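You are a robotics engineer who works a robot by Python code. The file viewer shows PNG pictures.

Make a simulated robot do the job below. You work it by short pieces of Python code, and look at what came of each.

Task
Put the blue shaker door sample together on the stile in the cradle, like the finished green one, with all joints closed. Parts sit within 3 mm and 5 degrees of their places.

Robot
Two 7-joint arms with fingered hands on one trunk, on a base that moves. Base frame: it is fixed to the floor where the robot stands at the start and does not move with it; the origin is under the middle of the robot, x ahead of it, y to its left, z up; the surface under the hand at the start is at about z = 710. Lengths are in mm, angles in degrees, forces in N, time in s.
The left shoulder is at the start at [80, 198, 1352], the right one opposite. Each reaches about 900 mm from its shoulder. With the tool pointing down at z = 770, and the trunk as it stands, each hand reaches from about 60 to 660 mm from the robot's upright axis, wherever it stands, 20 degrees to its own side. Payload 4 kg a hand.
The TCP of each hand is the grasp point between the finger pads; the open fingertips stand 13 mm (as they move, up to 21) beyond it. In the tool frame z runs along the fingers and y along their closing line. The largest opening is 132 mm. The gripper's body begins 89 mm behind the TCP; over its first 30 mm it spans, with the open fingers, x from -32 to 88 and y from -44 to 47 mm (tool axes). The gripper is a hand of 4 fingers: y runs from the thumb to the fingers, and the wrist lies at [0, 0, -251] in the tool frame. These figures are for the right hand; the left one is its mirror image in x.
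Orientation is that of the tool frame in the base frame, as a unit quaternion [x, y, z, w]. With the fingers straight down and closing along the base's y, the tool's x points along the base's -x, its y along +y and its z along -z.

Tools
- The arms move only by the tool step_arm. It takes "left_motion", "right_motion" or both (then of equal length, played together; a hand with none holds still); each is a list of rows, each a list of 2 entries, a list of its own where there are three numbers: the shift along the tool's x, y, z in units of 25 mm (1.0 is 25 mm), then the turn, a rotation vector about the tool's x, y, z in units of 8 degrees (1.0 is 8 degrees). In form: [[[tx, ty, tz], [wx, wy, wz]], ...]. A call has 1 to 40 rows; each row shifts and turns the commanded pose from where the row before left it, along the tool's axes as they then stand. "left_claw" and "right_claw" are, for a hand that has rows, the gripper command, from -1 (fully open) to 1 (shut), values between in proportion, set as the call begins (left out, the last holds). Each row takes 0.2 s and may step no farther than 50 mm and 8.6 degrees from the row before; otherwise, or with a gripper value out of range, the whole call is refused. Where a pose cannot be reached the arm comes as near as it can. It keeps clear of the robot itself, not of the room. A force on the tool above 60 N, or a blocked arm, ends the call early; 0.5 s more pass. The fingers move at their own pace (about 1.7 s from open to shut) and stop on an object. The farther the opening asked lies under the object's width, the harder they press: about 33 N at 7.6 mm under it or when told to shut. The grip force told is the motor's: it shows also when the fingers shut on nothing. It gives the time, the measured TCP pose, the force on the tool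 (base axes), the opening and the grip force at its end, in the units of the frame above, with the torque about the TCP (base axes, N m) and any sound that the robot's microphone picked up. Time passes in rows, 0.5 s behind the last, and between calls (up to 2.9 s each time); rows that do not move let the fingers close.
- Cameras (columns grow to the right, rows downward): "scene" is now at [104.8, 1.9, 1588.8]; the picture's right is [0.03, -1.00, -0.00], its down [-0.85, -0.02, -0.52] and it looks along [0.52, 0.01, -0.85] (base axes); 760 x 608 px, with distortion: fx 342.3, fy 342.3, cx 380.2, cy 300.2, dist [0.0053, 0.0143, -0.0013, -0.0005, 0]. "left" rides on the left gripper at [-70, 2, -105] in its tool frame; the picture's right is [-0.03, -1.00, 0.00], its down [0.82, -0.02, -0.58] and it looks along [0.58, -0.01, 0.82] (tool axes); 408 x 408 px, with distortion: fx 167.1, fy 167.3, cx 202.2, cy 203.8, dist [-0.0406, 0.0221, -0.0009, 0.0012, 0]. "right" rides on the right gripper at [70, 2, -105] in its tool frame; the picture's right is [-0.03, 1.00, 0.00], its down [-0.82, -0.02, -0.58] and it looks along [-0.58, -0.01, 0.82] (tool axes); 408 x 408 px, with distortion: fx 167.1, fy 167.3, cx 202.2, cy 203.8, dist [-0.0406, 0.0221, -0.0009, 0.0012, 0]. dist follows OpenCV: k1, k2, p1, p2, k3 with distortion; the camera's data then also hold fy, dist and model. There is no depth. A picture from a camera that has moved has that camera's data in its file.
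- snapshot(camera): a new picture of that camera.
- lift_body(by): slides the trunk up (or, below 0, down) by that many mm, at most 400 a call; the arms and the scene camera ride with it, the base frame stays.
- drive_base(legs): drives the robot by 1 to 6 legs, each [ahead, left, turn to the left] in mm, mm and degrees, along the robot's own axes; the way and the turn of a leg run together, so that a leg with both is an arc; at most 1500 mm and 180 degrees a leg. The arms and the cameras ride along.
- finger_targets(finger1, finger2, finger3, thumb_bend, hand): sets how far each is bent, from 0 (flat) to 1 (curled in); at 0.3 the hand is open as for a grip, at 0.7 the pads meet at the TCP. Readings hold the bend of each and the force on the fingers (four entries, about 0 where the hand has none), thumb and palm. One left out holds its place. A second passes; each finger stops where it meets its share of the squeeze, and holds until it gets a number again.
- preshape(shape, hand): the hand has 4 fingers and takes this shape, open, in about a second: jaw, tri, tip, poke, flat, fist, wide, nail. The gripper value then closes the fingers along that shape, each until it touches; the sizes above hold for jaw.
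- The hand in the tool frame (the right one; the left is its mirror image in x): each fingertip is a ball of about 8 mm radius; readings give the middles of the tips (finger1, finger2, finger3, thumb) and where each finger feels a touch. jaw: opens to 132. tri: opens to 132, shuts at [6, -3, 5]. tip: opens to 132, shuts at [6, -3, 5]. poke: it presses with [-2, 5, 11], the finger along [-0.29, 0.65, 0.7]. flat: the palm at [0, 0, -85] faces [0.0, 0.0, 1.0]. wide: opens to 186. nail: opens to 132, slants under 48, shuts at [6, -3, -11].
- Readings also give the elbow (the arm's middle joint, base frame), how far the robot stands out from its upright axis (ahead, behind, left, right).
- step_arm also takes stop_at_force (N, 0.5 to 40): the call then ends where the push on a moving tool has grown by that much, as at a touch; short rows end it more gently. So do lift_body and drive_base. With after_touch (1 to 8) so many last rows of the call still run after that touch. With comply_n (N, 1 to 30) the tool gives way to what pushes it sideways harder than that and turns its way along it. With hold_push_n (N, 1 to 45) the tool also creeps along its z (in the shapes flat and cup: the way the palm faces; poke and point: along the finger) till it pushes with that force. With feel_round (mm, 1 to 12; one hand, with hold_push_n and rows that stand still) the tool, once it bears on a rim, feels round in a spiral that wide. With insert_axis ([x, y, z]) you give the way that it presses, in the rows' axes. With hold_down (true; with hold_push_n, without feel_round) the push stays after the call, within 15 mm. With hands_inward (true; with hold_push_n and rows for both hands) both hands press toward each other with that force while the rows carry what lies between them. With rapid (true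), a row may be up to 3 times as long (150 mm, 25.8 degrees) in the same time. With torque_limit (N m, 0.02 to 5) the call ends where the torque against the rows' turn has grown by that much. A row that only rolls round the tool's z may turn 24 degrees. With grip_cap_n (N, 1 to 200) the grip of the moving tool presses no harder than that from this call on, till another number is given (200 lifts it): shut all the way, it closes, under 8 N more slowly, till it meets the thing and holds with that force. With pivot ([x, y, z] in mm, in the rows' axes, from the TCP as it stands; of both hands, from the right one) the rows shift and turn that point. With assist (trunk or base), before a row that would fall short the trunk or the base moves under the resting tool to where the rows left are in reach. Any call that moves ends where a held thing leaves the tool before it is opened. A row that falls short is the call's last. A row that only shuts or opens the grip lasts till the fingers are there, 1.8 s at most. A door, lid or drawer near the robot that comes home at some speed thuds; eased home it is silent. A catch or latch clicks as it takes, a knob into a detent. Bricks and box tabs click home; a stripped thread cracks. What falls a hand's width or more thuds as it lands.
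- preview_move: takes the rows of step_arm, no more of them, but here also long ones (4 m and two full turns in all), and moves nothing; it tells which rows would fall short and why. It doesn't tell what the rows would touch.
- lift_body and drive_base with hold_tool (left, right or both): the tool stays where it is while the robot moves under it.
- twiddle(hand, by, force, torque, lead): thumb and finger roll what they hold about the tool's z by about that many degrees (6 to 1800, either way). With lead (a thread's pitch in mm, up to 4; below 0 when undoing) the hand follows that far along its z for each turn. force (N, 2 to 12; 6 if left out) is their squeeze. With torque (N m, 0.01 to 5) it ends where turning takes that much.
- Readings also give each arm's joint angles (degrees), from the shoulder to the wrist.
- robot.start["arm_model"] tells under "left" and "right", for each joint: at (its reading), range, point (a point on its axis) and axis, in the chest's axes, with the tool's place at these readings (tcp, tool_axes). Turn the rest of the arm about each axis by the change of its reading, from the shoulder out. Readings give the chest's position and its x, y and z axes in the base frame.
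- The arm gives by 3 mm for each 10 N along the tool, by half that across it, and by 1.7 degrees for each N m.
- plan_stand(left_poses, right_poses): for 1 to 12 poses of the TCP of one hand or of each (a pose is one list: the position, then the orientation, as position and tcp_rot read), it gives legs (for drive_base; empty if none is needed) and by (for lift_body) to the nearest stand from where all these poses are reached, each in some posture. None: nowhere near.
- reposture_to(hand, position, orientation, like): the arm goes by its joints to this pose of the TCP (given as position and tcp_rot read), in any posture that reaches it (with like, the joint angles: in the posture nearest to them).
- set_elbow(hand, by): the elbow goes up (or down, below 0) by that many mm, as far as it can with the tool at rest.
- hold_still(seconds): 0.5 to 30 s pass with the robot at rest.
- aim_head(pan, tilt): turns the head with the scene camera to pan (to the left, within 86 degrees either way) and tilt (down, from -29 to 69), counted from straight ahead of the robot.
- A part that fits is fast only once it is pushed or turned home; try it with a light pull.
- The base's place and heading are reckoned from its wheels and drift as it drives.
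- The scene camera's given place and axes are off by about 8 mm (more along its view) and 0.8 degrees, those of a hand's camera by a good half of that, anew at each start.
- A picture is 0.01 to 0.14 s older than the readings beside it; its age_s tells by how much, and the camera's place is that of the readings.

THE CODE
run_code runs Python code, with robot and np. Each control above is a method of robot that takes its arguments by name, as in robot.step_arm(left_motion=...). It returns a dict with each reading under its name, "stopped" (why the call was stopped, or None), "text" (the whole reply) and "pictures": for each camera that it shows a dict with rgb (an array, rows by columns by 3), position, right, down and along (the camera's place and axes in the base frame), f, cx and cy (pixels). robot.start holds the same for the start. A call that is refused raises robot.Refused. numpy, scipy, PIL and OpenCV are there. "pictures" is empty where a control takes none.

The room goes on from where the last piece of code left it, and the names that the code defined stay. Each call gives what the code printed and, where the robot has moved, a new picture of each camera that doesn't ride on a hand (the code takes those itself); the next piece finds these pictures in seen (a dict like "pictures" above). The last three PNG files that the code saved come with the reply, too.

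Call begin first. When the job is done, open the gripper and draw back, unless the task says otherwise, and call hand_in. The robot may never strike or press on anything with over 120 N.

Request:
begin()

```text
The code runs in /workdir/runs/start0.
t: 0.0
left_position: [368.4, 124.4, 946.7]
left_tcp_rot: [0.0, 1.0, 0.0, 0.0]
left_force: [0.0, -1.0, -0.7]
left_moment: [-0.01, 0.0, 0.04]
left_opening: 131.8
left_grasp_force: 0.1
left_shape: jaw
left_bend: [0.3, 0.3, 0.3, 0.3]
left_finger forces: [0.0, 0.1, 0.0, 0.1, 0.0, 0.1]
left_fingertips: [[-18.0, 73.8, 5.1], [18.7, 73.5, 5.5], [18.3, -73.8, 5.3], [-17.7, -73.2, 5.3]]
left_joint angles: [-14.3, -44.4, 76.4, 81.5, 118.1, 150.2, -137.6]
left_elbow: [83.8, 196.5, 1106.9]
right_position: [345.3, -176.2, 1007.0]
right_tcp_rot: [0.0, 1.0, 0.0, 0.0]
right_force: [0.2, -0.6, 0.0]
right_moment: [0.0, 0.03, -0.01]
right_opening: 132.0
right_grasp_force: 0.0
right_shape: jaw
right_bend: [0.3, 0.3, 0.3, 0.3]
right_finger forces: [0.0, 0.0, 0.0, 0.0, 0.1, 0.0]
right_fingertips: [[18.4, 73.9, 5.0], [-17.7, 74.1, 4.7], [-18.2, -74.2, 4.5], [18.2, -74.0, 4.8]]
right_joint angles: [-4.2, -59.4, 93.2, 84.2, 105.8, 163.9, 20.0]
right_elbow: [57.4, -198.8, 1146.8]
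trunk travel left (down, up): [-761.0, 79.0]
robot x, y, heading: [0.1, -2.5, 0.2]
stands out: [463.0, 275.0, 292.0, 275.0]
chest position: [0.9, -0.8, 1352.0]
chest axes: [[1.0, 0.0, -0.0008], [0.0, 1.0, 0.0001], [0.0008, -0.0001, 1.0]]
head pan, tilt: [1.6, 58.7]
at 0 s; pictures: scene
```

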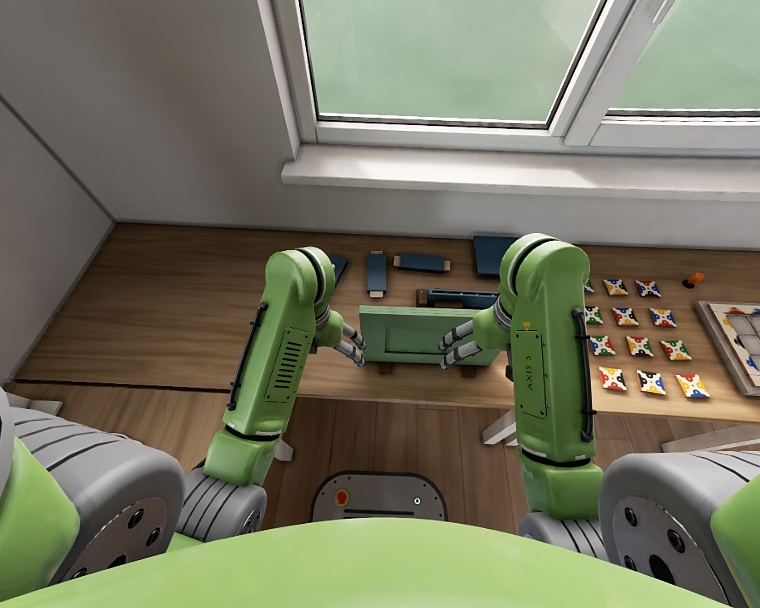

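```python
import numpy as np, cv2
from PIL import Image
print(robot.start.keys())
def save(p,name,scale=1,crop=None):
    a=p['rgb']
    if crop: a=a[crop[1]:crop[3],crop[0]:crop[2]]
    if scale!=1: a=cv2.resize(a,None,fx=scale,fy=scale,interpolation=cv2.INTER_CUBIC)
    Image.fromarray(a).save(name)
S=robot.start['pictures']['scene']
print({k:v for k,v in S.items() if k!='rgb'})
save(S,'s.png',4,(300,215,600,395))
r=robot.snapshot(camera='left'); L=r['pictures']['left']; save(L,'l.png',2)
r=robot.snapshot(camera='right'); R=r['pictures']['right']; save(R,'r.png',2)
print({k:v for k,v in L.items() if k!='rgb'})
print(r['text'])
print(robot.start['arm_model'])
```

```text
dict_keys(['stopped', 'text', 't', 'left_position', 'left_tcp_rot', 'left_force', 'left_moment', 'left_opening', 'left_grasp_force', 'left_shape', 'left_bend', 'left_finger forces', 'left_fingertips', 'left_joint angles', 'left_elbow', 'right_position', 'right_tcp_rot', 'right_force', 'right_moment', 'right_opening', 'right_grasp_force', 'right_shape', 'right_bend', 'right_finger forces', 'right_fingertips', 'right_joint angles', 'right_elbow', 'trunk travel left (down, up)', 'robot x, y, heading', 'stands out', 'chest position', 'chest axes', 'head pan, tilt', 'pictures', 'arm_model'])
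{'position': array([ 104.8,    1.9, 1588.8]), 'right': array([ 2.810e-02, -9.996e-01, -1.000e-04]), 'down': array([-0.8545, -0.024 , -0.5189]), 'along': array([ 0.5187,  0.0147, -0.8548]), 'f': 342.3, 'cx': 380.2, 'cy': 300.2, 'fy': 342.3, 'dist': array([ 0.0053,  0.0143, -0.0013, -0.0005,  0.    ]), 'model': 'radial', 'age_s': 0.035}
{'position': array([ 436.2,  125.4, 1050.8]), 'right': array([ 2.650e-02, -9.997e-01,  8.000e-04]), 'down': array([-0.8153, -0.0212,  0.5787]), 'along': array([-0.5785, -0.0159, -0.8156]), 'f': 167.1, 'cx': 202.2, 'cy': 203.8, 'fy': 167.3, 'dist': array([-0.0406,  0.0221, -0.0009,  0.0012,  0.    ]), 'model': 'radial', 'age_s': 0.029}
taken
{'left': {'at': [-14.33, -44.36, 76.45, 81.52, 118.07, 150.16, -137.61], 'range': [[-107.0, 107.0], [-66.0, 124.0], [-26.0, 95.0], [2.0, 147.0], [-164.0, 164.0], [-164.0, 164.0], [-172.0, 172.0]], 'point': [[78.8, 197.7, 100.2], [78.9, 197.7, 0.2], [-34.8, 226.7, -120.0], [81.3, 197.1, -243.0], [182.0, 171.4, -236.9], [366.1, 124.3, -153.6], [366.2, 124.3, -223.6]], 'axis': [[-0.0008, 0.0001, 1.0], [-0.2474, -0.9689, -0.0001], [-0.2474, -0.9689, -0.0001], [-0.2474, -0.9689, -0.0001], [-0.8875, 0.2267, -0.4012], [-0.6401, 0.584, 0.4992], [-0.001, 0.0005, 1.0]], 'slides': [False, False, False, False, False, False, False], 'tcp': [366.4, 124.2, -405.0], 'tool_axes': [[-1.0, -0.0001, -0.001], [-0.0001, 1.0, -0.0005], [0.001, -0.0005, -1.0]]}, 'right': {'at': [-4.22, -59.37, 93.19, 84.24, 105.82, 163.87, 20.05], 'range': [[-107.0, 107.0], [-66.0, 124.0], [-26.0, 95.0], [2.0, 147.0], [-164.0, 164.0], [-164.0, 164.0], [-172.0, 172.0]], 'point': [[78.8, -197.4, 100.3], [78.9, -197.4, 0.2], [-65.1, -208.1, -85.5], [58.0, -199.0, -204.8], [160.8, -191.4, -190.6], [343.4, -177.9, -92.9], [343.4, -177.9, -162.9]], 'axis':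 [[0.0008, -0.0001, -1.0], [0.0737, -0.9973, 0.0002], [0.0737, -0.9973, 0.0002], [0.0737, -0.9973, 0.0002], [0.8797, 0.065, 0.4711], [0.814, 0.2968, -0.4993], [0.0011, 0.0, -1.0]], 'slides': [False, False, False, False, False, False, False], 'tcp': [343.6, -177.9, -344.2], 'tool_axes': [[-1.0, 0.0, -0.0011], [0.0, 1.0, 0.0], [0.0011, 0.0, -1.0]]}}
at 0 s; pictures: s.png, l.png, r.png
```

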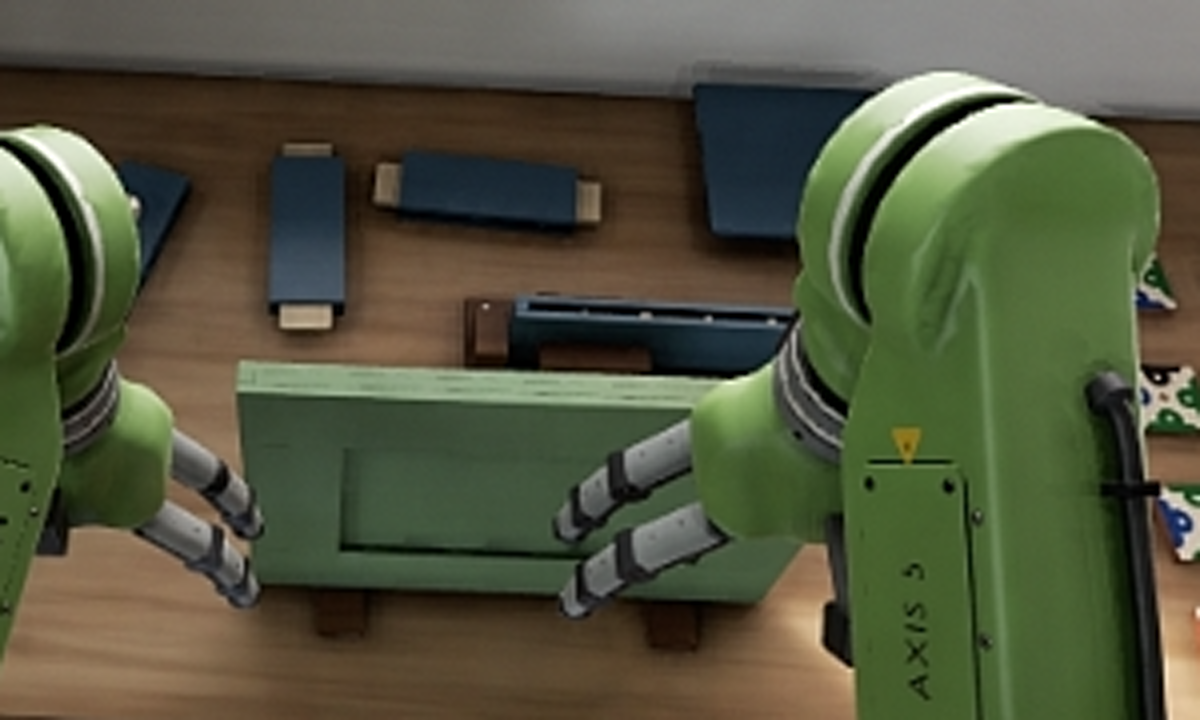

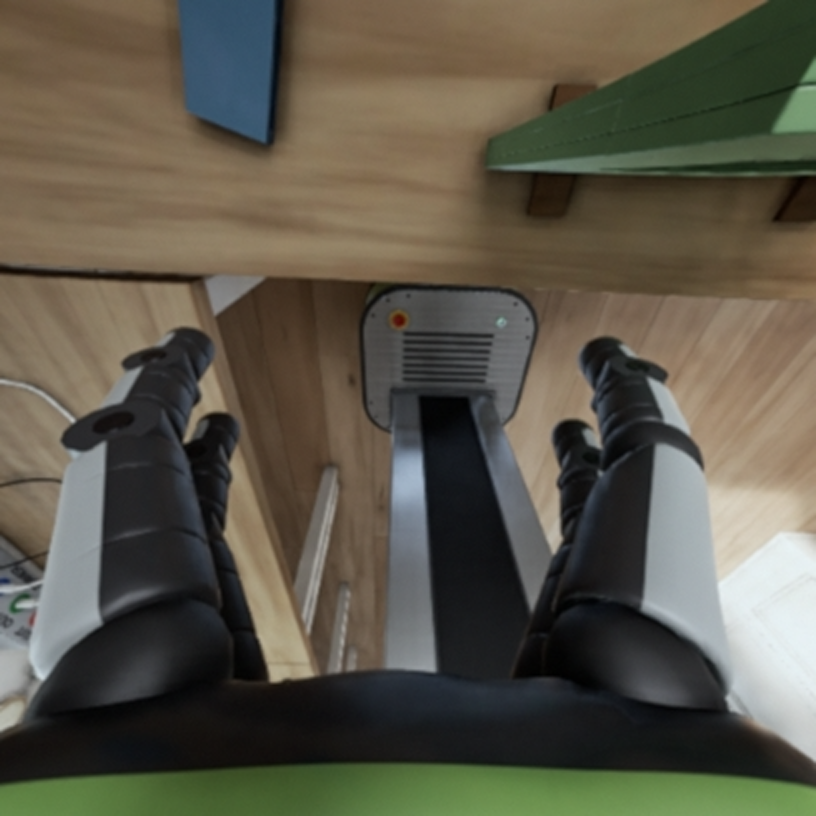

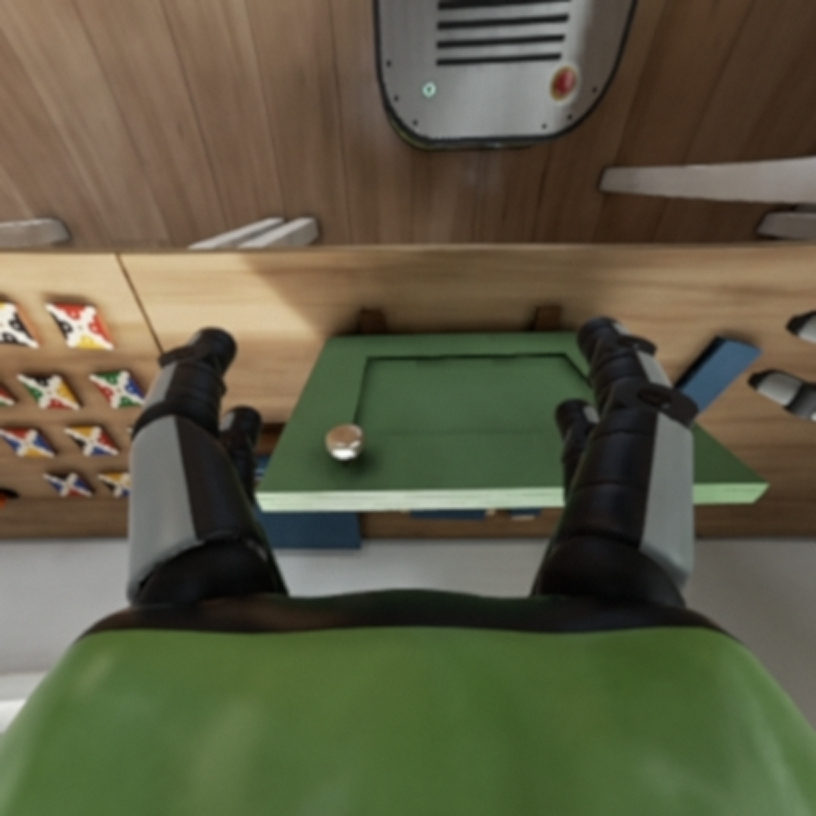

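```python
from scipy.spatial.transform import Rotation as Rot, Slerp
np.set_printoptions(precision=2,suppress=True,linewidth=160)
ST={}
def upd(r):
    for k,v in r.items():
        if k not in('pictures','text'): ST[k]=v
    return r
upd(robot.start)
CMD={}
def pose(h):
    return np.array(ST[h+'_position'],float), Rot.from_quat(ST[h+'_tcp_rot']).as_matrix()
def mkrows(p0,R0,p1,R1,step=25,astep=7,n=None):
    d=np.linalg.norm(p1-p0); rv=Rot.from_matrix(R0.T@R1).as_rotvec(); a=np.degrees(np.linalg.norm(rv))
    if n is None: n=max(1,int(np.ceil(max(d/step,a/astep))))
    rows=[];R=R0.copy()
    dR=Rot.from_rotvec(rv/n).as_matrix()
    for i in range(n):
        t=R.T@((p1-p0)/n)
        rows.append([list(map(float,t/25)),list(map(float,np.degrees(rv/n)/8))])
        R=R@dR
    return rows
def brief(r,h):
    print(h,'p',np.array(r[h+'_position']),'F',np.array(r[h+'_force']),'M',np.array(r[h+'_moment']),'open',r[h+'_opening'],'gf',r[h+'_grasp_force'],'stop',r['stopped'])
def move(h,p=None,R=None,step=25,astep=7,claw=None,quiet=False,tail=0,**kw):
    p0,R0=pose(h)
    p=p0 if p is None else np.array(p,float); R=R0 if R is None else R
    rows=mkrows(p0,R0,p,R,step,astep)+[[[0,0,0],[0,0,0]]]*tail
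    first=True
    while rows:
        a={h+'_motion':rows[:40]}; rows=rows[40:]
        if claw is not None and first: a[h+'_claw']=claw
        first=False
        r=upd(robot.step_arm(**a,**kw))
        if r['stopped']: break
    if not quiet:
        brief(r,h)
        pp,RR=pose(h); print('   err',pp-p,'ang %.1f'%np.degrees(Rot.from_matrix(RR.T@R).magnitude()),'J',ST[h+'_joint angles'])
    return r
def prev(h,p,R,p0=None,R0=None):
    a,b=pose(h)
    r=robot.preview_move(**{h+'_motion':mkrows(a,b,np.array(p,float),R,step=40,astep=8)[:40]})
    print(r['text']); return r
def K(P): return np.array([[P['f'],0,P['cx']],[0,P['fy'],P['cy']],[0,0,1]])
def camR(P): return np.stack([P['right'],P['down'],P['along']],1)
def ray(P,u,v):
    x=cv2.undistortPoints(np.array([[[u,v]]],float),K(P),np.array(P['dist'],float))[0,0]
    d=camR(P)@np.array([x[0],x[1],1]); return np.array(P['position'],float),d/np.linalg.norm(d)
def hit(P,u,v,z):
    o,d=ray(P,u,v); return o+d*(z-o[2])/d[2]
def proj(P,X):
    X=np.atleast_2d(np.array(X,float)); Xc=(X-P['position'])@camR(P)
    return cv2.projectPoints(Xc,np.zeros(3),np.zeros(3),K(P),np.array(P['dist'],float))[0][:,0]
def tri(obs):
    A=np.zeros((3,3));b=np.zeros(3)
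    for P,u,v in obs:
        o,d=ray(P,u,v); M=np.eye(3)-np.outer(d,d); A+=M;b+=M@o
    X=np.linalg.solve(A,b)
    return X,[np.round(proj(P,X)[0]-[u,v],1) for P,u,v in obs]
def snap(c):
    return robot.snapshot(camera=c)['pictures'][c]
move('left',[330,380,1020]); move('right',[330,-420,1020])
S1=snap('scene'); save(S1,'s.png',4,(270,215,620,415))
```

```text
left p [351.7 225.6 976.2] F [ 0.2  0.3 -0.2] M [-0.04  0.    0.02] open 131.8 gf 0.1 stop None
   err [  21.7 -154.4  -43.8] ang 0.1 J [6.0, -57.0, 89.1, 81.7, 117.5, 150.8, -158.5]
right p [ 341.9 -224.  1010.2] F [ 0.3  0.4 -0.2] M [-0.02  0.04  0.01] open 132.0 gf 0.1 stop None
   err [ 11.9 196.   -9.8] ang 0.0 J [5.8, -61.8, 95.6, 83.6, 107.9, 161.7, 12.1]
at 3 s; pictures: scene, s.png
```

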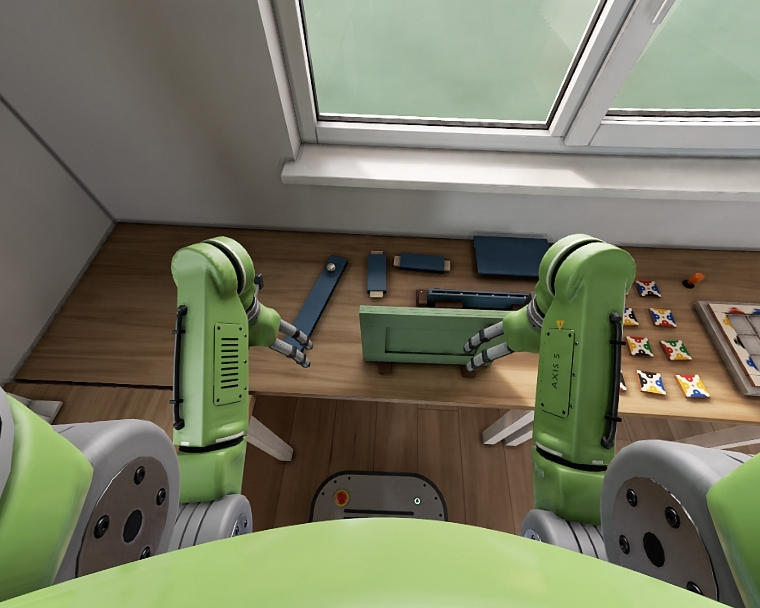

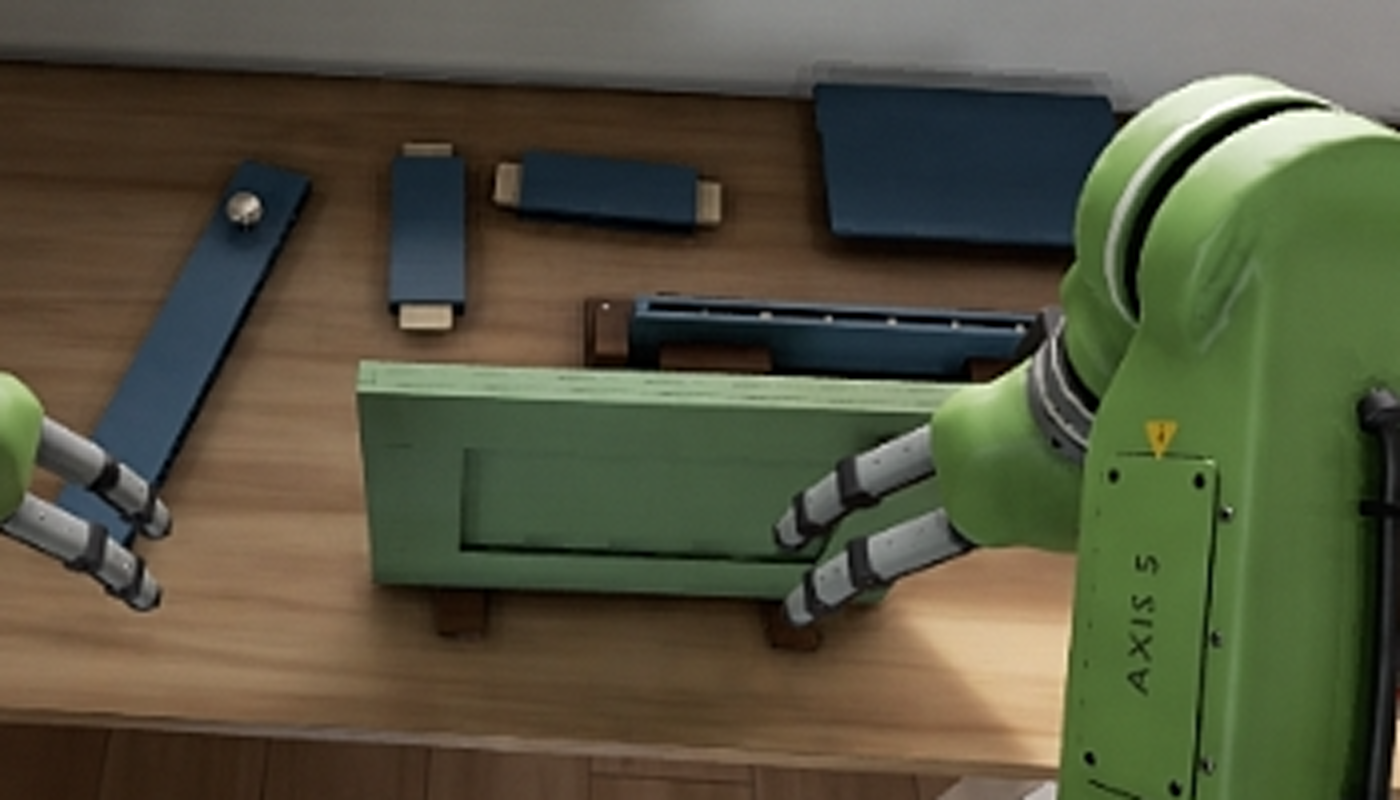

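```python
_=prev('left',[330,380,1020],pose('left')[1])
_=prev('right',[330,-420,1020],pose('right')[1])
def c4(u,v): return 270+(u+.5)/4-.5,215+(v+.5)/4-.5
for n,(u,v),z in [('stile2 far L',(245,160),728),('stile2 far R',(310,175),728),('stile2 near R',(128,528),728),('stile2 nearL',(57,500),728),('knob',(243,208),750),
 ('railA fl',(392,157),728),('railA fr',(465,157),728),('railA nl',(391,303),728),('railA nr',(465,303),728),('railA ten',(427,329),722),
 ('railB fl',(524,151),728),('railB fr',(697,169),728),('railB nl',(521,205),728),('railB nr',(695,223),728),
 ('panel fl',(815,85),740),('panel fr',(1108,97),740),('panel nl',(833,234),740),
 ('stile1 L',(635,297),770),('green top L',(358,362),920),('green bot L',(375,582),720),('green bot R',(885,598),720),('table back',(600,82),710),('table front',(600,742),710)]:
    print(n,hit(S1,*c4(u,v),z))
```

```text
left hand would fall short: row 1, 2, 3, 4, 5 (row 1: the arm would meet the robot's body; short by 33.0 mm and 0.0 degrees; the last pose is in reach with the trunk moved by 50.0 mm; with assist the robot looks for a place from which the rows are in reach)
left fingertips at the last pose, as now bent (base frame): [[348.0, 454.0, 1015.0], [312.0, 454.0, 1015.0], [312.0, 306.0, 1015.0], [348.0, 306.0, 1015.0]]
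right hand would fall short: row 1, 2, 3, 4, 5 (row 1: the arm would meet the robot's body; short by 40.0 mm and 0.0 degrees; the last pose is in reach with the trunk moved by 50.0 mm; with assist the robot looks for a place from which the rows are in reach)
right fingertips at the last pose, as now bent (base frame): [[311.0, -347.0, 1016.0], [347.0, -347.0, 1016.0], [347.0, -495.0, 1016.0], [311.0, -495.0, 1015.0]]
stile2 far L [792.97 179.25 728.  ]
stile2 far R [779.37 126.15 728.  ]
stile2 near R [473.42 226.02 728.  ]
stile2 nearL [492.77 277.77 728.  ]
knob [728.97 171.5  750.  ]
railA fl [799.41  61.94 728.  ]
railA fr [801.08   3.5  728.  ]
railA nl [660.35  56.15 728.  ]
railA nr [661.92   0.79 728.  ]
railA ten [641.95  28.62 722.  ]
railB fl [808.55 -43.76 728.  ]
railB fr [ 794.05 -181.42  728.  ]
railB nl [754.46 -41.26 728.  ]
railB nr [ 740.8  -176.27  728.  ]
panel fl [ 874.19 -281.18  740.  ]
panel fr [ 867.28 -516.95  740.  ]
panel nl [ 724.42 -278.09  740.  ]
stile1 L [ 643.21 -120.37  770.  ]
green top L [496.11  60.91 920.  ]
green bot L [442.47  56.78 720.  ]
green bot R [ 440.71 -283.7   720.  ]
table back [ 899.82 -109.36  710.  ]
table front [342.51 -91.88 710.  ]
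at 3 s; pictures: scene
```

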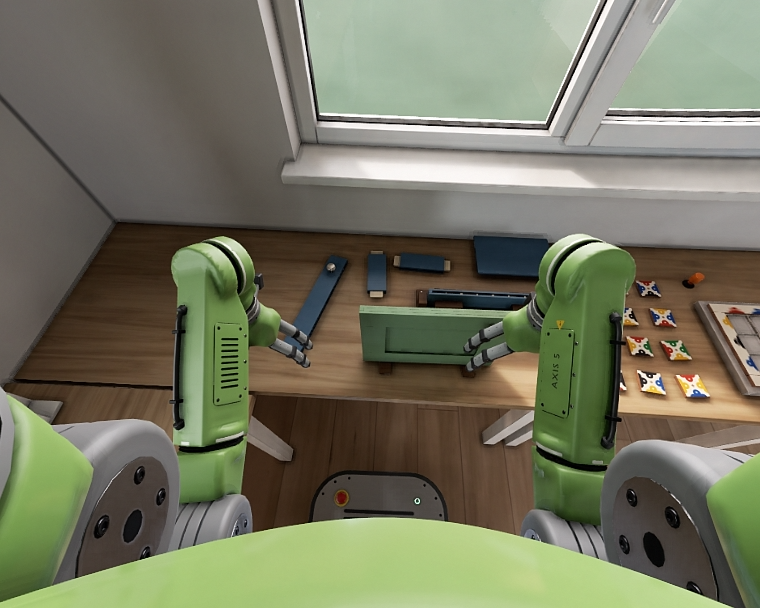

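```python
from scipy.optimize import least_squares
AM=robot.start['arm_model']
def rodr(a,th):
    a=np.asarray(a);Kx=np.array([[0,-a[2],a[1]],[a[2],0,-a[0]],[-a[1],a[0],0]])
    return np.eye(3)+np.sin(th)*Kx+(1-np.cos(th))*Kx@Kx
def fk(h,q,full=False):
    m=AM[h]; R=np.eye(3); t=np.zeros(3); pts=[];axs=[]
    for i in range(7):
        a=np.array(m['axis'][i]);a=a/np.linalg.norm(a); p=np.array(m['point'][i])
        pts.append(R@p+t); axs.append(R@a)
        Ri=rodr(a,np.radians(q[i]-m['at'][i])); t=t+R@(p-Ri@p); R=R@Ri
    P=R@np.array(m['tcp'])+t; RR=R@np.array(m['tool_axes']).T
    return (P,RR,np.array(pts),np.array(axs)) if full else (P,RR)
def chest():
    return np.array(ST['chest position'],float),np.array(ST['chest axes'],float).T
for h in('left','right'):
    P,RR=fk(h,ST[h+'_joint angles']); c,C=chest(); print(c+C@P,pose(h)[0]); print(C@RR)
def ik(h,p,R,q0,c=None,C=None,w=0.02,margin=3):
    if c is None: c,C=chest()
    if C is None: C=np.eye(3)
    p=C.T@(np.array(p,float)-c); R=C.T@R
    rg=np.array(AM[h]['range']); lo=rg[:,0]+margin; hi=rg[:,1]-margin
    q=np.clip(np.array(q0,float),lo,hi)
    for it in range(80):
        P,RR,pts,axs=fk(h,q,True)
        e=np.r_[p-P,300*Rot.from_matrix(R@RR.T).as_rotvec()]
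        if np.linalg.norm(e)<0.3: break
        J=np.vstack([np.cross(axs,P-pts).T,300*axs.T])*np.pi/180
        act=np.ones(7,bool)
        for k in range(3):
            Ja=J*act
            dq=Ja.T@np.linalg.solve(Ja@Ja.T+0.05*np.eye(6),e)
            bad=((q<=lo+1e-6)&(dq<0))|((q>=hi-1e-6)&(dq>0))
            if not (bad&act).any(): break
            act&=~bad
        dq*=min(1,15/max(1e-9,np.abs(dq).max()))
        q=np.clip(q+dq,lo,hi)
    return q,np.linalg.norm(e)
def iks(h,p,R,c=None,C=None,n=25,seed=0):
    rng=np.random.default_rng(seed); rg=np.array(AM[h]['range']); out=[]
    for i in range(n):
        q0=ST[h+'_joint angles'] if i==0 else rng.uniform(rg[:,0],rg[:,1])*[.4,.7,1,1,1,1,1]
        q,e=ik(h,p,R,q0,c,C)
        if e<1: out.append(q)
    return out
print(fk('right',[0,0,0,0,0,0,0],True))
print(fk('left',[0,0,0,0,0,0,0],True))
print(ST['trunk travel left (down, up)'],ST['chest position'],ST['stands out'])
```

```text
[350.65 225.15 976.62] [351.2 225.5 975.8]
[[-1. -0.  0.]
 [-0.  1. -0.]
 [-0. -0. -1.]]
[ 340.68 -224.38 1010.44] [ 341.9 -224.  1010.2]
[[-1.  0. -0.]
 [ 0.  1.  0.]
 [ 0.  0. -1.]]
(array([  79.66, -197.61, -892.01]), array([[-0.,  1.,  0.],
       [ 1.,  0., -0.],
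       [-0.,  0., -1.]]), array([[  78.8 , -197.4 ,  100.3 ],
       [  78.9 , -197.4 ,    0.2 ],
       [  79.08, -197.47, -167.71],
       [ 115.23, -197.46, -335.53],
       [  79.27, -197.48, -433.17],
       [  79.45, -197.6 , -640.71],
       [  79.53, -197.55, -710.71]]), array([[ 0.  , -0.  , -1.  ],
       [ 0.  , -1.  ,  0.  ],
       [ 0.  , -1.  ,  0.  ],
       [ 0.  , -1.  ,  0.  ],
       [ 0.  , -0.  , -1.  ],
       [ 0.  , -0.87, -0.5 ],
       [ 0.  , -0.  , -1.  ]]))
(array([  79.34,  197.54, -892.19]), array([[-0.,  1.,  0.],
       [ 1.,  0., -0.],
       [-0.,  0., -1.]]), array([[  78.8 ,  197.7 ,  100.2 ],
       [  78.9 ,  197.7 ,    0.2 ],
       [  79.04,  197.64, -167.78],
       [ 115.21,  197.66, -335.64],
       [  79.17,  197.66, -433.31],
       [  79.24,  197.61, -640.79],
       [  79.23,  197.59, -710.79]]), array([[-0.  ,  0.  ,  1.  ],
       [ 0.  , -1.  ,  0.  ],
       [ 0.  , -1.  ,  0.  ],
       [ 0.  , -1.  ,  0.  ],
       [-0.  ,  0.  ,  1.  ],
       [-0.  , -0.87,  0.5 ],
       [-0.  ,  0.  ,  1.  ]]))
[-761.0, 79.0] [0.7, -0.6, 1352.0] [446.0, 275.0, 309.0, 307.0]
at 3 s; pictures: none, as the robot has not moved
```

```python
def c2(u,v): return (u+.5)/2-.5,(v+.5)/2-.5
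print('green top front left',tri([(S1,*c4(358,390)),(R,*c2(768,484))]))
print('green top back left',tri([(S1,*c4(358,362)),(R,*c2(755,502))]))
print('green bot front left',tri([(S1,*c4(375,582)),(L,*c2(488,170))]))
print('green bot front right',tri([(S1,*c4(885,598)),(R,*c2(328,338))]))
print('foot L',tri([(S1,*c4(462,636)),(L,*c2(546,215)),(R,*c2(549,307))]))
print('stile2 near R',tri([(S1,*c4(128,528)),(L,*c2(268,143))]))
for n,u,v in [('leg L',290,460),('leg R',484,442),('leg R2',507,445),('base front',380,472)]:
    print(n,hit(S1,u,v,0),hit(S1,u,v,250))
save(S1,'s.png',3,(200,330,600,540))
```

```text
green top front left (array([450.18,  56.63, 965.21]), [array([-0.4,  1.1]), array([-0.8,  1.7])])
green top back left (array([467.  ,  57.56, 966.  ]), [array([-0.4,  0.9]), array([-0.7,  1.4])])
green bot front left (array([441.08,  57.39, 722.02]), [array([-0.3,  0.2]), array([ 0.5, -0.4])])
green bot front right (array([ 411.4 , -258.9 ,  794.53]), [array([-0.1,  0.2]), array([-0.1,  0.2])])
foot L (array([411.1 ,  -2.84, 709.32]), [array([ 0.2, -0.3]), array([ 0.7, -1.1]), array([ 0.6, -1.1])])
stile2 near R (array([450.23, 212.46, 782.56]), [array([-0.2, -0.1]), array([0.5, 0.1])])
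leg L [268.16 387.58   0.  ] [242.42 326.94 250.  ]
leg R [ 362.2  -441.04    0.  ] [ 321.67 -371.29  250.  ]
leg R2 [ 353.1  -538.46    0.  ] [ 314.   -453.38  250.  ]
base front [232.94   6.28   0.  ] [212.75   5.64 250.  ]
at 3 s; pictures: s.png
```

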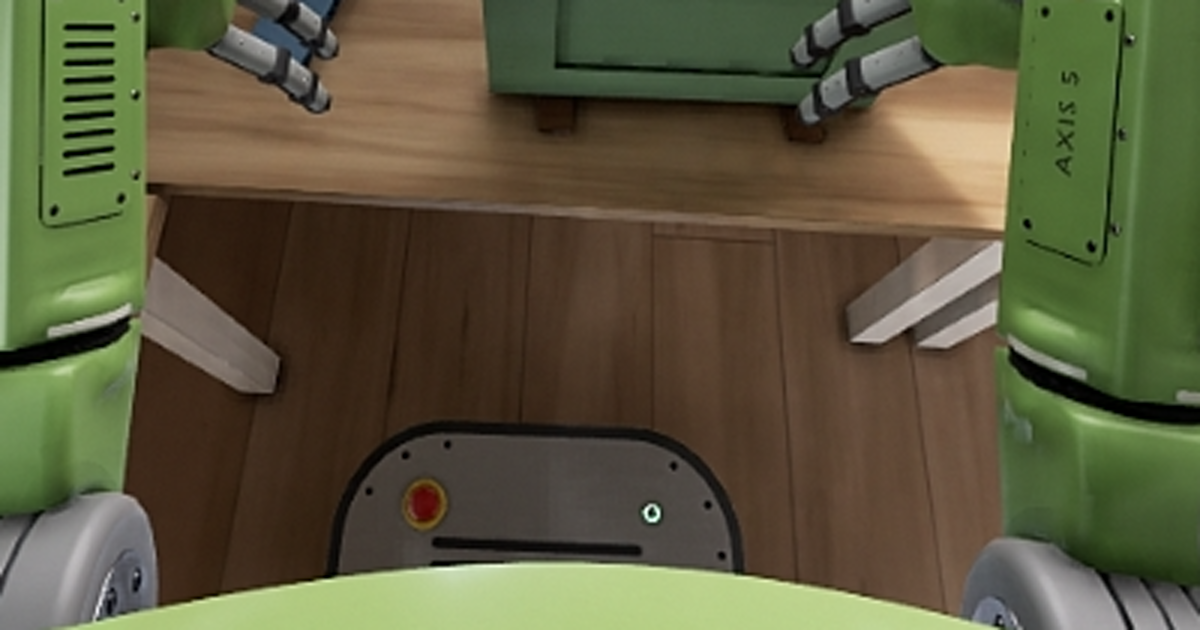

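```python
print('column foot',hit(L,*c2(460,392),250),hit(L,*c2(460,392),300), 'base front',hit(L,*c2(450,287),250))
r=upd(robot.lift_body(by=70)); print(r['text'])
r=upd(robot.drive_base(legs=[[140,0,0]])); print(r['text'])
S2=snap('scene'); save(S2,'s.png',4,(270,240,620,440))
R2=snap('right'); save(R2,'r.png',2)
L2=snap('left'); save(L2,'l.png',2)
```

```text
column foot [-71.73 -45.32 250.  ] [-40.01 -34.66 300.  ] base front [218.74  13.34 250.  ]
t: 4.5
left_position: [352.7, 225.0, 1045.7]
left_tcp_rot: [0.0, 1.0, 0.0, -0.001]
left_force: [-0.2, -0.5, -0.2]
left_moment: [0.01, 0.01, 0.03]
left_opening: 131.8
left_grasp_force: 0.1
left_shape: jaw
left_bend: [0.3, 0.3, 0.3, 0.3]
left_finger forces: [0.0, 0.0, 0.0, 0.0, 0.0, 0.1]
left_fingertips: [[-18.0, 73.8, 5.1], [18.7, 73.5, 5.5], [18.3, -73.8, 5.3], [-17.7, -73.2, 5.3]]
left_joint angles: [5.9, -58.5, 91.3, 80.6, 118.4, 149.7, -157.5]
left_elbow: [58.7, 196.4, 1209.9]
right_position: [341.7, -224.4, 1080.9]
right_tcp_rot: [0.0, 1.0, 0.0, -0.001]
right_force: [1.1, 0.2, 1.1]
right_moment: [0.01, 0.01, 0.01]
right_opening: 132.0
right_grasp_force: 0.1
right_shape: jaw
right_bend: [0.3, 0.3, 0.3, 0.3]
right_finger forces: [0.1, 0.0, 0.0, 0.0, 0.0, 0.0]
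right_fingertips: [[18.4, 73.9, 5.0], [-17.7, 74.1, 4.7], [-18.2, -74.2, 4.5], [18.2, -74.0, 4.8]]
right_joint angles: [5.7, -61.8, 96.1, 83.4, 106.7, 162.9, 11.0]
right_elbow: [58.2, -194.8, 1219.7]
trunk travel left (down, up): [-831.0, 9.0]
robot x, y, heading: [0.1, -2.5, 0.2]
stands out: [447.0, 275.0, 309.0, 306.0]
chest position: [0.1, -0.1, 1418.5]
chest axes: [[1.0, 0.0, -0.0008], [0.0, 1.0, 0.0], [0.0008, 0.0, 1.0]]
head pan, tilt: [1.6, 58.7]
t: 6.5
left_position: [491.2, 226.1, 1044.8]
left_tcp_rot: [0.001, 1.0, 0.001, -0.002]
left_force: [0.1, -0.4, 0.7]
left_moment: [0.02, -0.03, 0.02]
left_opening: 131.8
left_grasp_force: 0.0
left_shape: jaw
left_bend: [0.3, 0.3, 0.3, 0.3]
left_finger forces: [0.0, 0.0, 0.0, 0.0, 0.1, 0.1]
left_fingertips: [[-18.0, 73.8, 5.1], [18.7, 73.5, 5.5], [18.3, -73.8, 5.3], [-17.7, -73.2, 5.3]]
left_joint angles: [5.9, -58.4, 91.2, 80.6, 118.5, 149.7, -157.4]
left_elbow: [197.1, 195.8, 1205.7]
right_position: [478.9, -224.4, 1079.5]
right_tcp_rot: [0.001, 1.0, 0.0, -0.002]
right_force: [0.0, 0.1, -0.6]
right_moment: [0.02, 0.02, 0.02]
right_opening: 132.0
right_grasp_force: 0.1
right_shape: jaw
right_bend: [0.3, 0.3, 0.3, 0.3]
right_finger forces: [0.0, 0.1, 0.1, 0.1, 0.0, 0.0]
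right_fingertips: [[18.4, 73.9, 5.0], [-17.7, 74.1, 4.7], [-18.2, -74.2, 4.5], [18.2, -74.0, 4.8]]
right_joint angles: [5.7, -61.9, 96.2, 83.5, 106.7, 163.0, 11.0]
right_elbow: [195.9, -190.7, 1225.6]
trunk travel left (down, up): [-829.0, 11.0]
robot x, y, heading: [137.1, -0.5, -0.0]
stands out: [448.0, 275.0, 309.0, 306.0]
chest position: [139.8, 0.8, 1420.2]
chest axes: [[1.0, -0.0017, -0.0019], [0.0017, 1.0, 0.0], [0.0019, 0.0, 1.0]]
head pan, tilt: [1.6, 58.7]
at 7 s; pictures: scene, s.png, r.png, l.png
```

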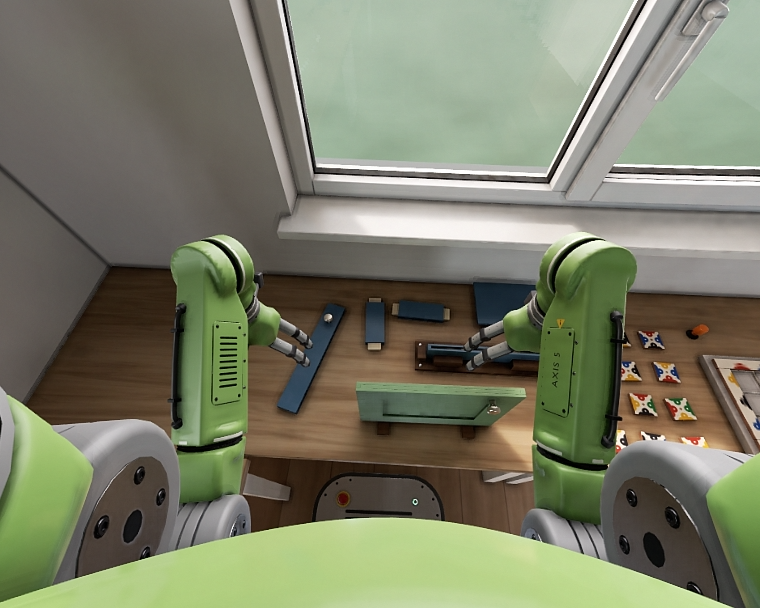

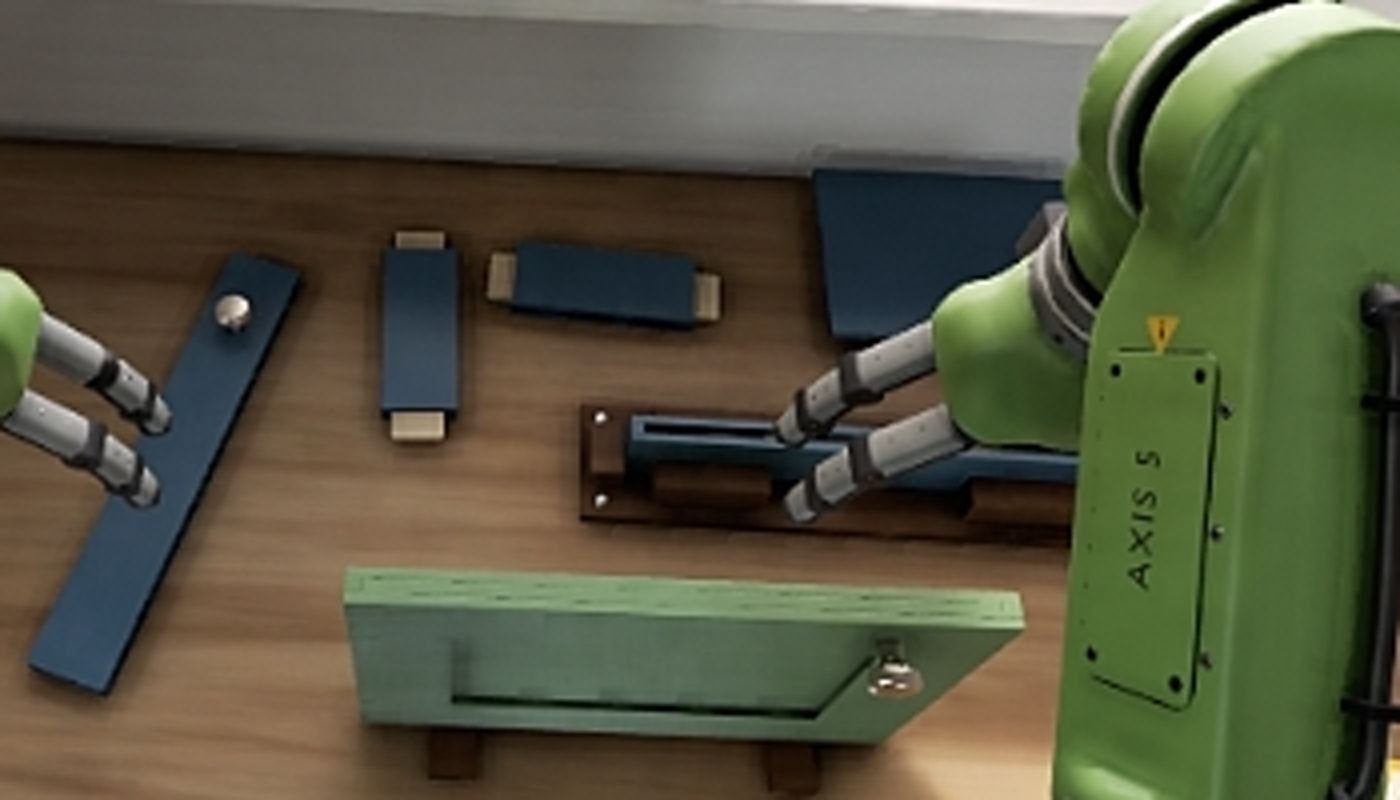

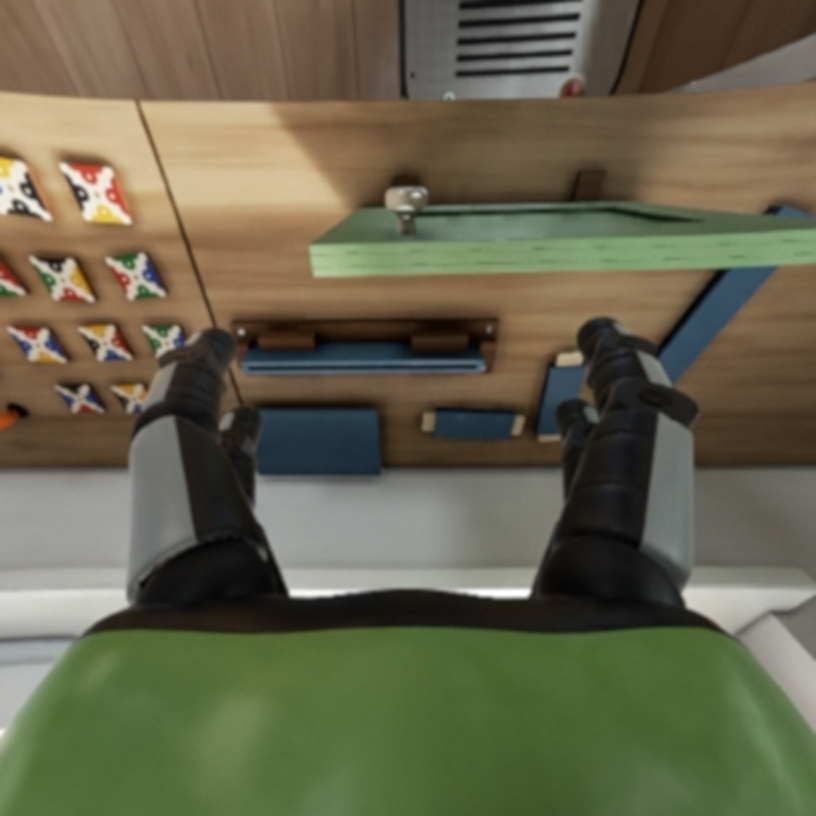

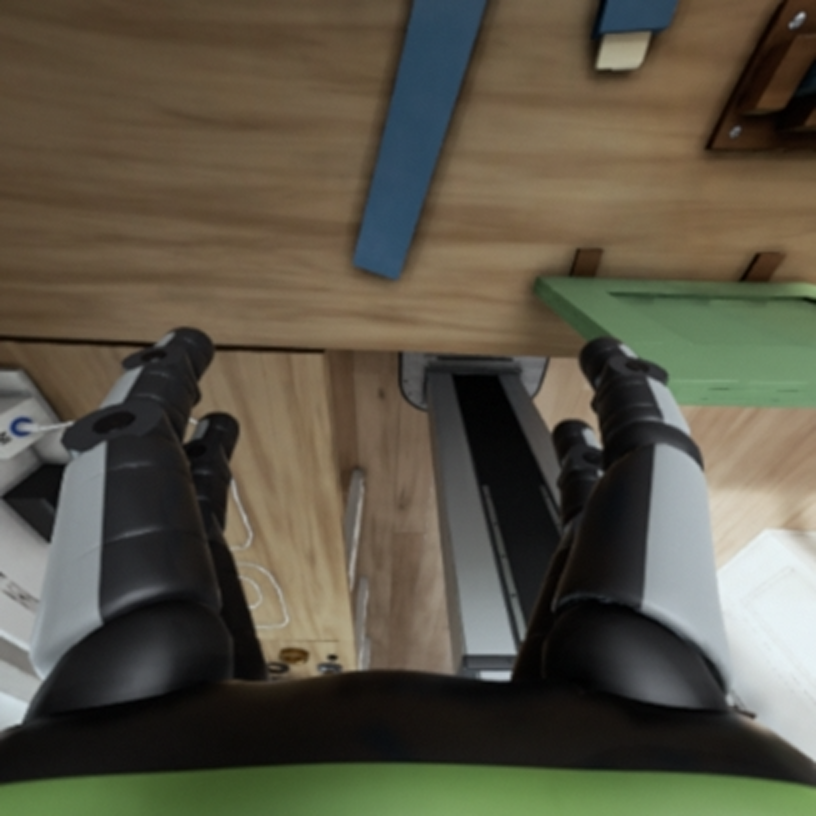

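```python
print('sill front top L',tri([(S1,281,176),(S2,278,232)]))
print('sill front bot L',tri([(S1,283,183),(S2,279,238),(R2,*c2(800,568))]))
print('sill back L',tri([(S1,301,144),(S2,298,196)]))
def d4(u,v): return 270+(u+.5)/4-.5,240+(v+.5)/4-.5
print('panel fl',tri([(S1,*c4(815,85)),(S2,*d4(813,169)),(R2,*c2(380,475))]))
print('panel nl',tri([(S1,*c4(833,234)),(S2,*d4(833,335)),(R2,*c2(377,409))]))
print('green top FR',tri([(R,*c2(257,492)),(S2,*d4(1024,627)),(R2,*c2(310,246))]))
print('green top BR',tri([(R,*c2(262,508)),(S2,*d4(1020,593)),(R2,*c2(314,277))]))
print('green top FL',tri([(S1,*c4(358,390)),(R,*c2(768,484)),(S2,*d4(344,602))]))
print('screw',tri([(S2,*d4(601,499)),(R2,*c2(489,329)),(L2,*c2(736,132))]))
print('stile2 nearL',tri([(S2,*d4(28,665)),(L2,*c2(353,265))]))
RD=np.array([[-1.,0,0],[0,1,0],[0,0,-1]])
_=prev('right',[660,-290,1000],RD)
```

```text
sill front top L (array([862.28, 290.33, 971.88]), [array([0.1, 0. ]), array([-0.1, -0. ])])
sill front bot L (array([860.51, 292.76, 947.49]), [array([-0.7,  0.8]), array([0.2, 0.7]), array([-0.4,  1.6])])
sill back L (array([991.98, 254.56, 978.8 ]), [array([-0.1,  0. ]), array([0.1, 0. ])])
panel fl (array([ 873.01, -280.04,  743.61]), [array([-0.1, -0.5]), array([0.3, 0. ]), array([ 0.2, -0.4])])
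panel nl (array([ 719.34, -275.01,  748.67]), [array([-0.1, -0.3]), array([-0.1,  0.3]), array([-0.3, -0. ])])
green top FR (array([ 444.38, -281.06,  966.11]), [array([-1.5,  0.2]), array([-1.9, -0.6]), array([-1.5, -0.9])])
green top BR (array([ 462.11, -282.56,  965.34]), [array([-1.1,  0.3]), array([-2. , -0.7]), array([-1.9, -1.1])])
green top FL (array([448.93,  56.98, 965.45]), [array([-0.6,  1.5]), array([0.2, 1.2]), array([ 0.6, -0.9])])
screw (array([ 599.16, -102.63,  719.87]), [array([ 0.3, -0.2]), array([ 0.3, -0.7]), array([ 0.7, -1. ])])
stile2 nearL (array([467.9 , 284.33, 731.67]), [array([-0.2,  0. ]), array([ 0.2, -0.1])])
right hand would fall short: row 1, 2, 3, 4, 5, 6 (row 1: the arm would meet the robot's body; short by 31.0 mm and 0.0 degrees; another posture of the arm reaches the last pose; with assist the robot looks for a place from which the rows are in reach)
right fingertips at the last pose, as now bent (base frame): [[642.0, -215.0, 996.0], [678.0, -215.0, 997.0], [678.0, -363.0, 997.0], [642.0, -363.0, 996.0]]
at 7 s; pictures: scene
```

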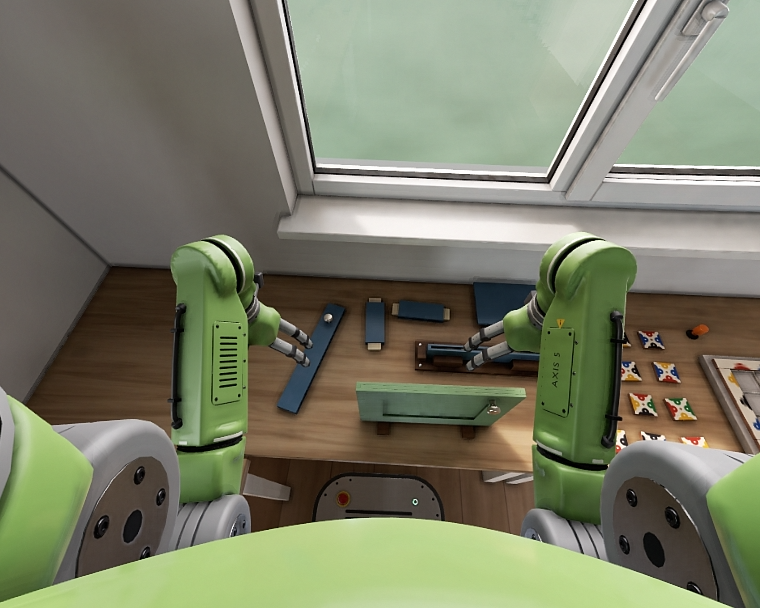

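```python
_=prev('right',[620,-200,1050],RD)
_=prev('right',[520,-190,1070],RD)
_=prev('left',[620,200,1030],RD)
```

```text
every row is in reach
right fingertips at the last pose, as now bent (base frame): [[602.0, -125.0, 1046.0], [638.0, -125.0, 1046.0], [638.0, -273.0, 1046.0], [602.0, -273.0, 1046.0]]
every row is in reach
right fingertips at the last pose, as now bent (base frame): [[502.0, -115.0, 1066.0], [538.0, -115.0, 1066.0], [538.0, -263.0, 1066.0], [502.0, -263.0, 1066.0]]
every row is in reach
left fingertips at the last pose, as now bent (base frame): [[636.0, 274.0, 1026.0], [600.0, 274.0, 1026.0], [600.0, 126.0, 1026.0], [636.0, 126.0, 1026.0]]
at 7 s; pictures: scene
```

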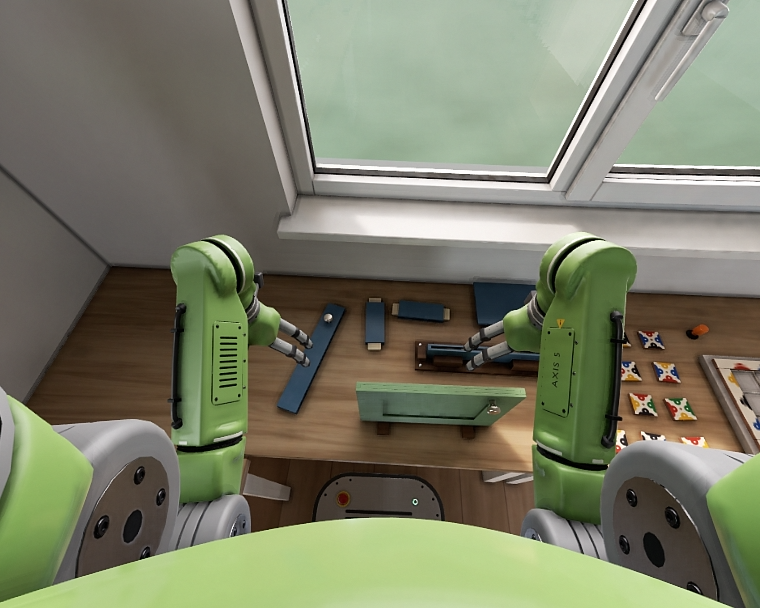

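```python
OBS={'green':([425,-285,700],[470,60,968]),'sill':([858,-2000,945],[1100,295,980]),'wall':([900,-2000,0],[1100,2000,978]),'window':([985,-2000,0],[1100,2000,3000]),'table':([340,-2000,670],[900,900,710])}
def boxd(p,b):
    return np.linalg.norm(np.maximum(0,np.maximum(np.array(b[0])-p,p-np.array(b[1]))),axis=-1)
def spheres(h,q,c=None,C=None):
    if c is None: c,C=chest()
    if C is None: C=np.eye(3)
    P,RR,pts,axs=fk(h,q,True); out=[]
    for n,a,b,r in [('ua1',pts[1],pts[2],65),('ua2',pts[2],pts[3],60),('fa0',pts[3],pts[4],58),('fa',pts[4],pts[5],55),('wr',pts[5],P-RR[:,2]*125,48)]:
        for t in np.linspace(0,1,7): out.append((n,c+C@(a+(b-a)*t),r))
    s=1 if h=='right' else -1
    out.append(('cam',c+C@(P+RR@[s*70,2,-108]),24))
    return out
def clear(h,q,c=None,C=None):
    res={}
    sp=spheres(h,q,c,C); X=np.array([s[1] for s in sp]); r=np.array([s[2] for s in sp])
    for k,b in OBS.items():
        d=boxd(X,b)-r; i=d.argmin(); res[k]=(int(d[i]),sp[i][0])
    return res
def sim(h,p,R,q=None,p0=None,R0=None,n=10,c=None):
    if q is None: q=ST[h+'_joint angles']
    if p0 is None: p0,R0=pose(h)
    p=np.array(p,float); rv=Rot.from_matrix(R0.T@R).as_rotvec(); worst={}; em=0
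    for t in np.linspace(0,1,n+1)[1:]:
        q,e=ik(h,p0+(p-p0)*t,R0@Rot.from_rotvec(rv*t).as_matrix(),q,c); em=max(em,e)
        for k,v in clear(h,q,c).items():
            if k not in worst or v[0]<worst[k][0]: worst[k]=v
    print('sim',h,p,'q',np.round(q),'maxerr %.0f'%em,{k:v for k,v in worst.items() if v[0]<80})
    return q
move('right',[620,-200,1050],RD)
sim('right',[660,-290,900],RD)
_=prev('right',[660,-290,900],RD)
```

```text
right p [ 620.4 -199.2 1052.1] F [-0.8 -0.7 -0.1] M [0.01 0.   0.  ] open 132.0 gf 0.0 stop None
   err [0.4 0.8 2.1] ang 0.3 J [0.2, -18.9, 78.9, 54.4, 116.1, 152.5, 25.9]
sim right [ 660. -290.  900.] q [ 12.   1.  42.  52. 140. 118.  38.] maxerr 0 {}
every row is in reach
right fingertips at the last pose, as now bent (base frame): [[643.0, -216.0, 894.0], [679.0, -216.0, 895.0], [679.0, -364.0, 895.0], [643.0, -364.0, 894.0]]
at 8 s; pictures: scene
```

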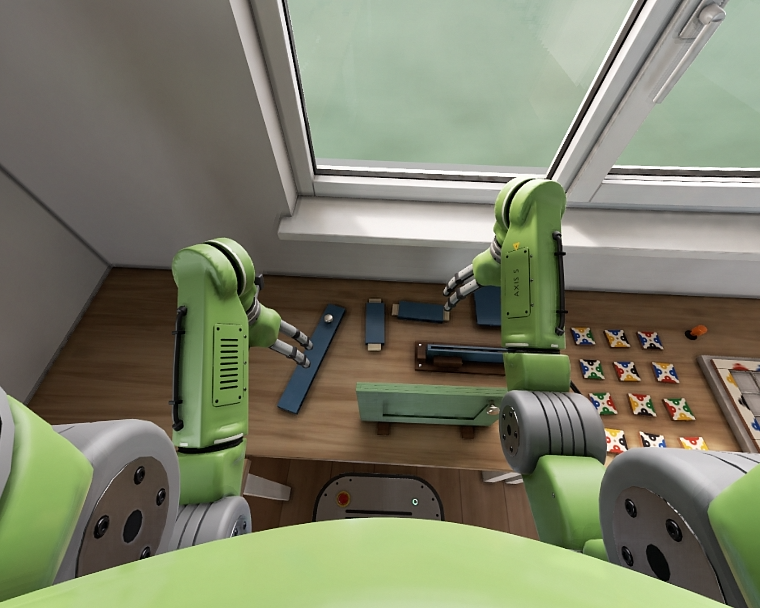

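```python
PIC={}
def look(h,name,scale=2.5,rot=None):
    P=snap(h); PIC[name]=P
    if h!='scene':
        P['tcp']=pose(h)
    save(P,name+'.png',scale); return P
move('right',[690,-290,850],RD)
look('right','a1')
move('right',[690,-170,820],RD)
look('right','a2')
print(clear('right',ST['right_joint angles']))
```

```text
right p [ 692.6 -290.3  849.8] F [-0.4  0.1 -0.4] M [-0.01 -0.01  0.  ] open 132.0 gf 0.0 stop None
   err [ 2.6 -0.3 -0.2] ang 0.2 J [11.2, 14.6, 27.3, 43.9, 147.8, 103.3, 46.5]
right p [ 688.6 -169.4  817.4] F [-0.2  0.1  0.8] M [-0.02  0.    0.04] open 132.0 gf 0.2 stop None
   err [-1.4  0.6 -2.6] ang 0.1 J [-3.5, 14.8, 22.3, 44.8, 150.1, 98.0, 63.5]
{'green': (73, 'fa0'), 'sill': (122, 'wr'), 'wall': (164, 'wr'), 'window': (242, 'fa'), 'table': (184, 'wr')}
at 13 s; pictures: scene, a1.png, a2.png
```

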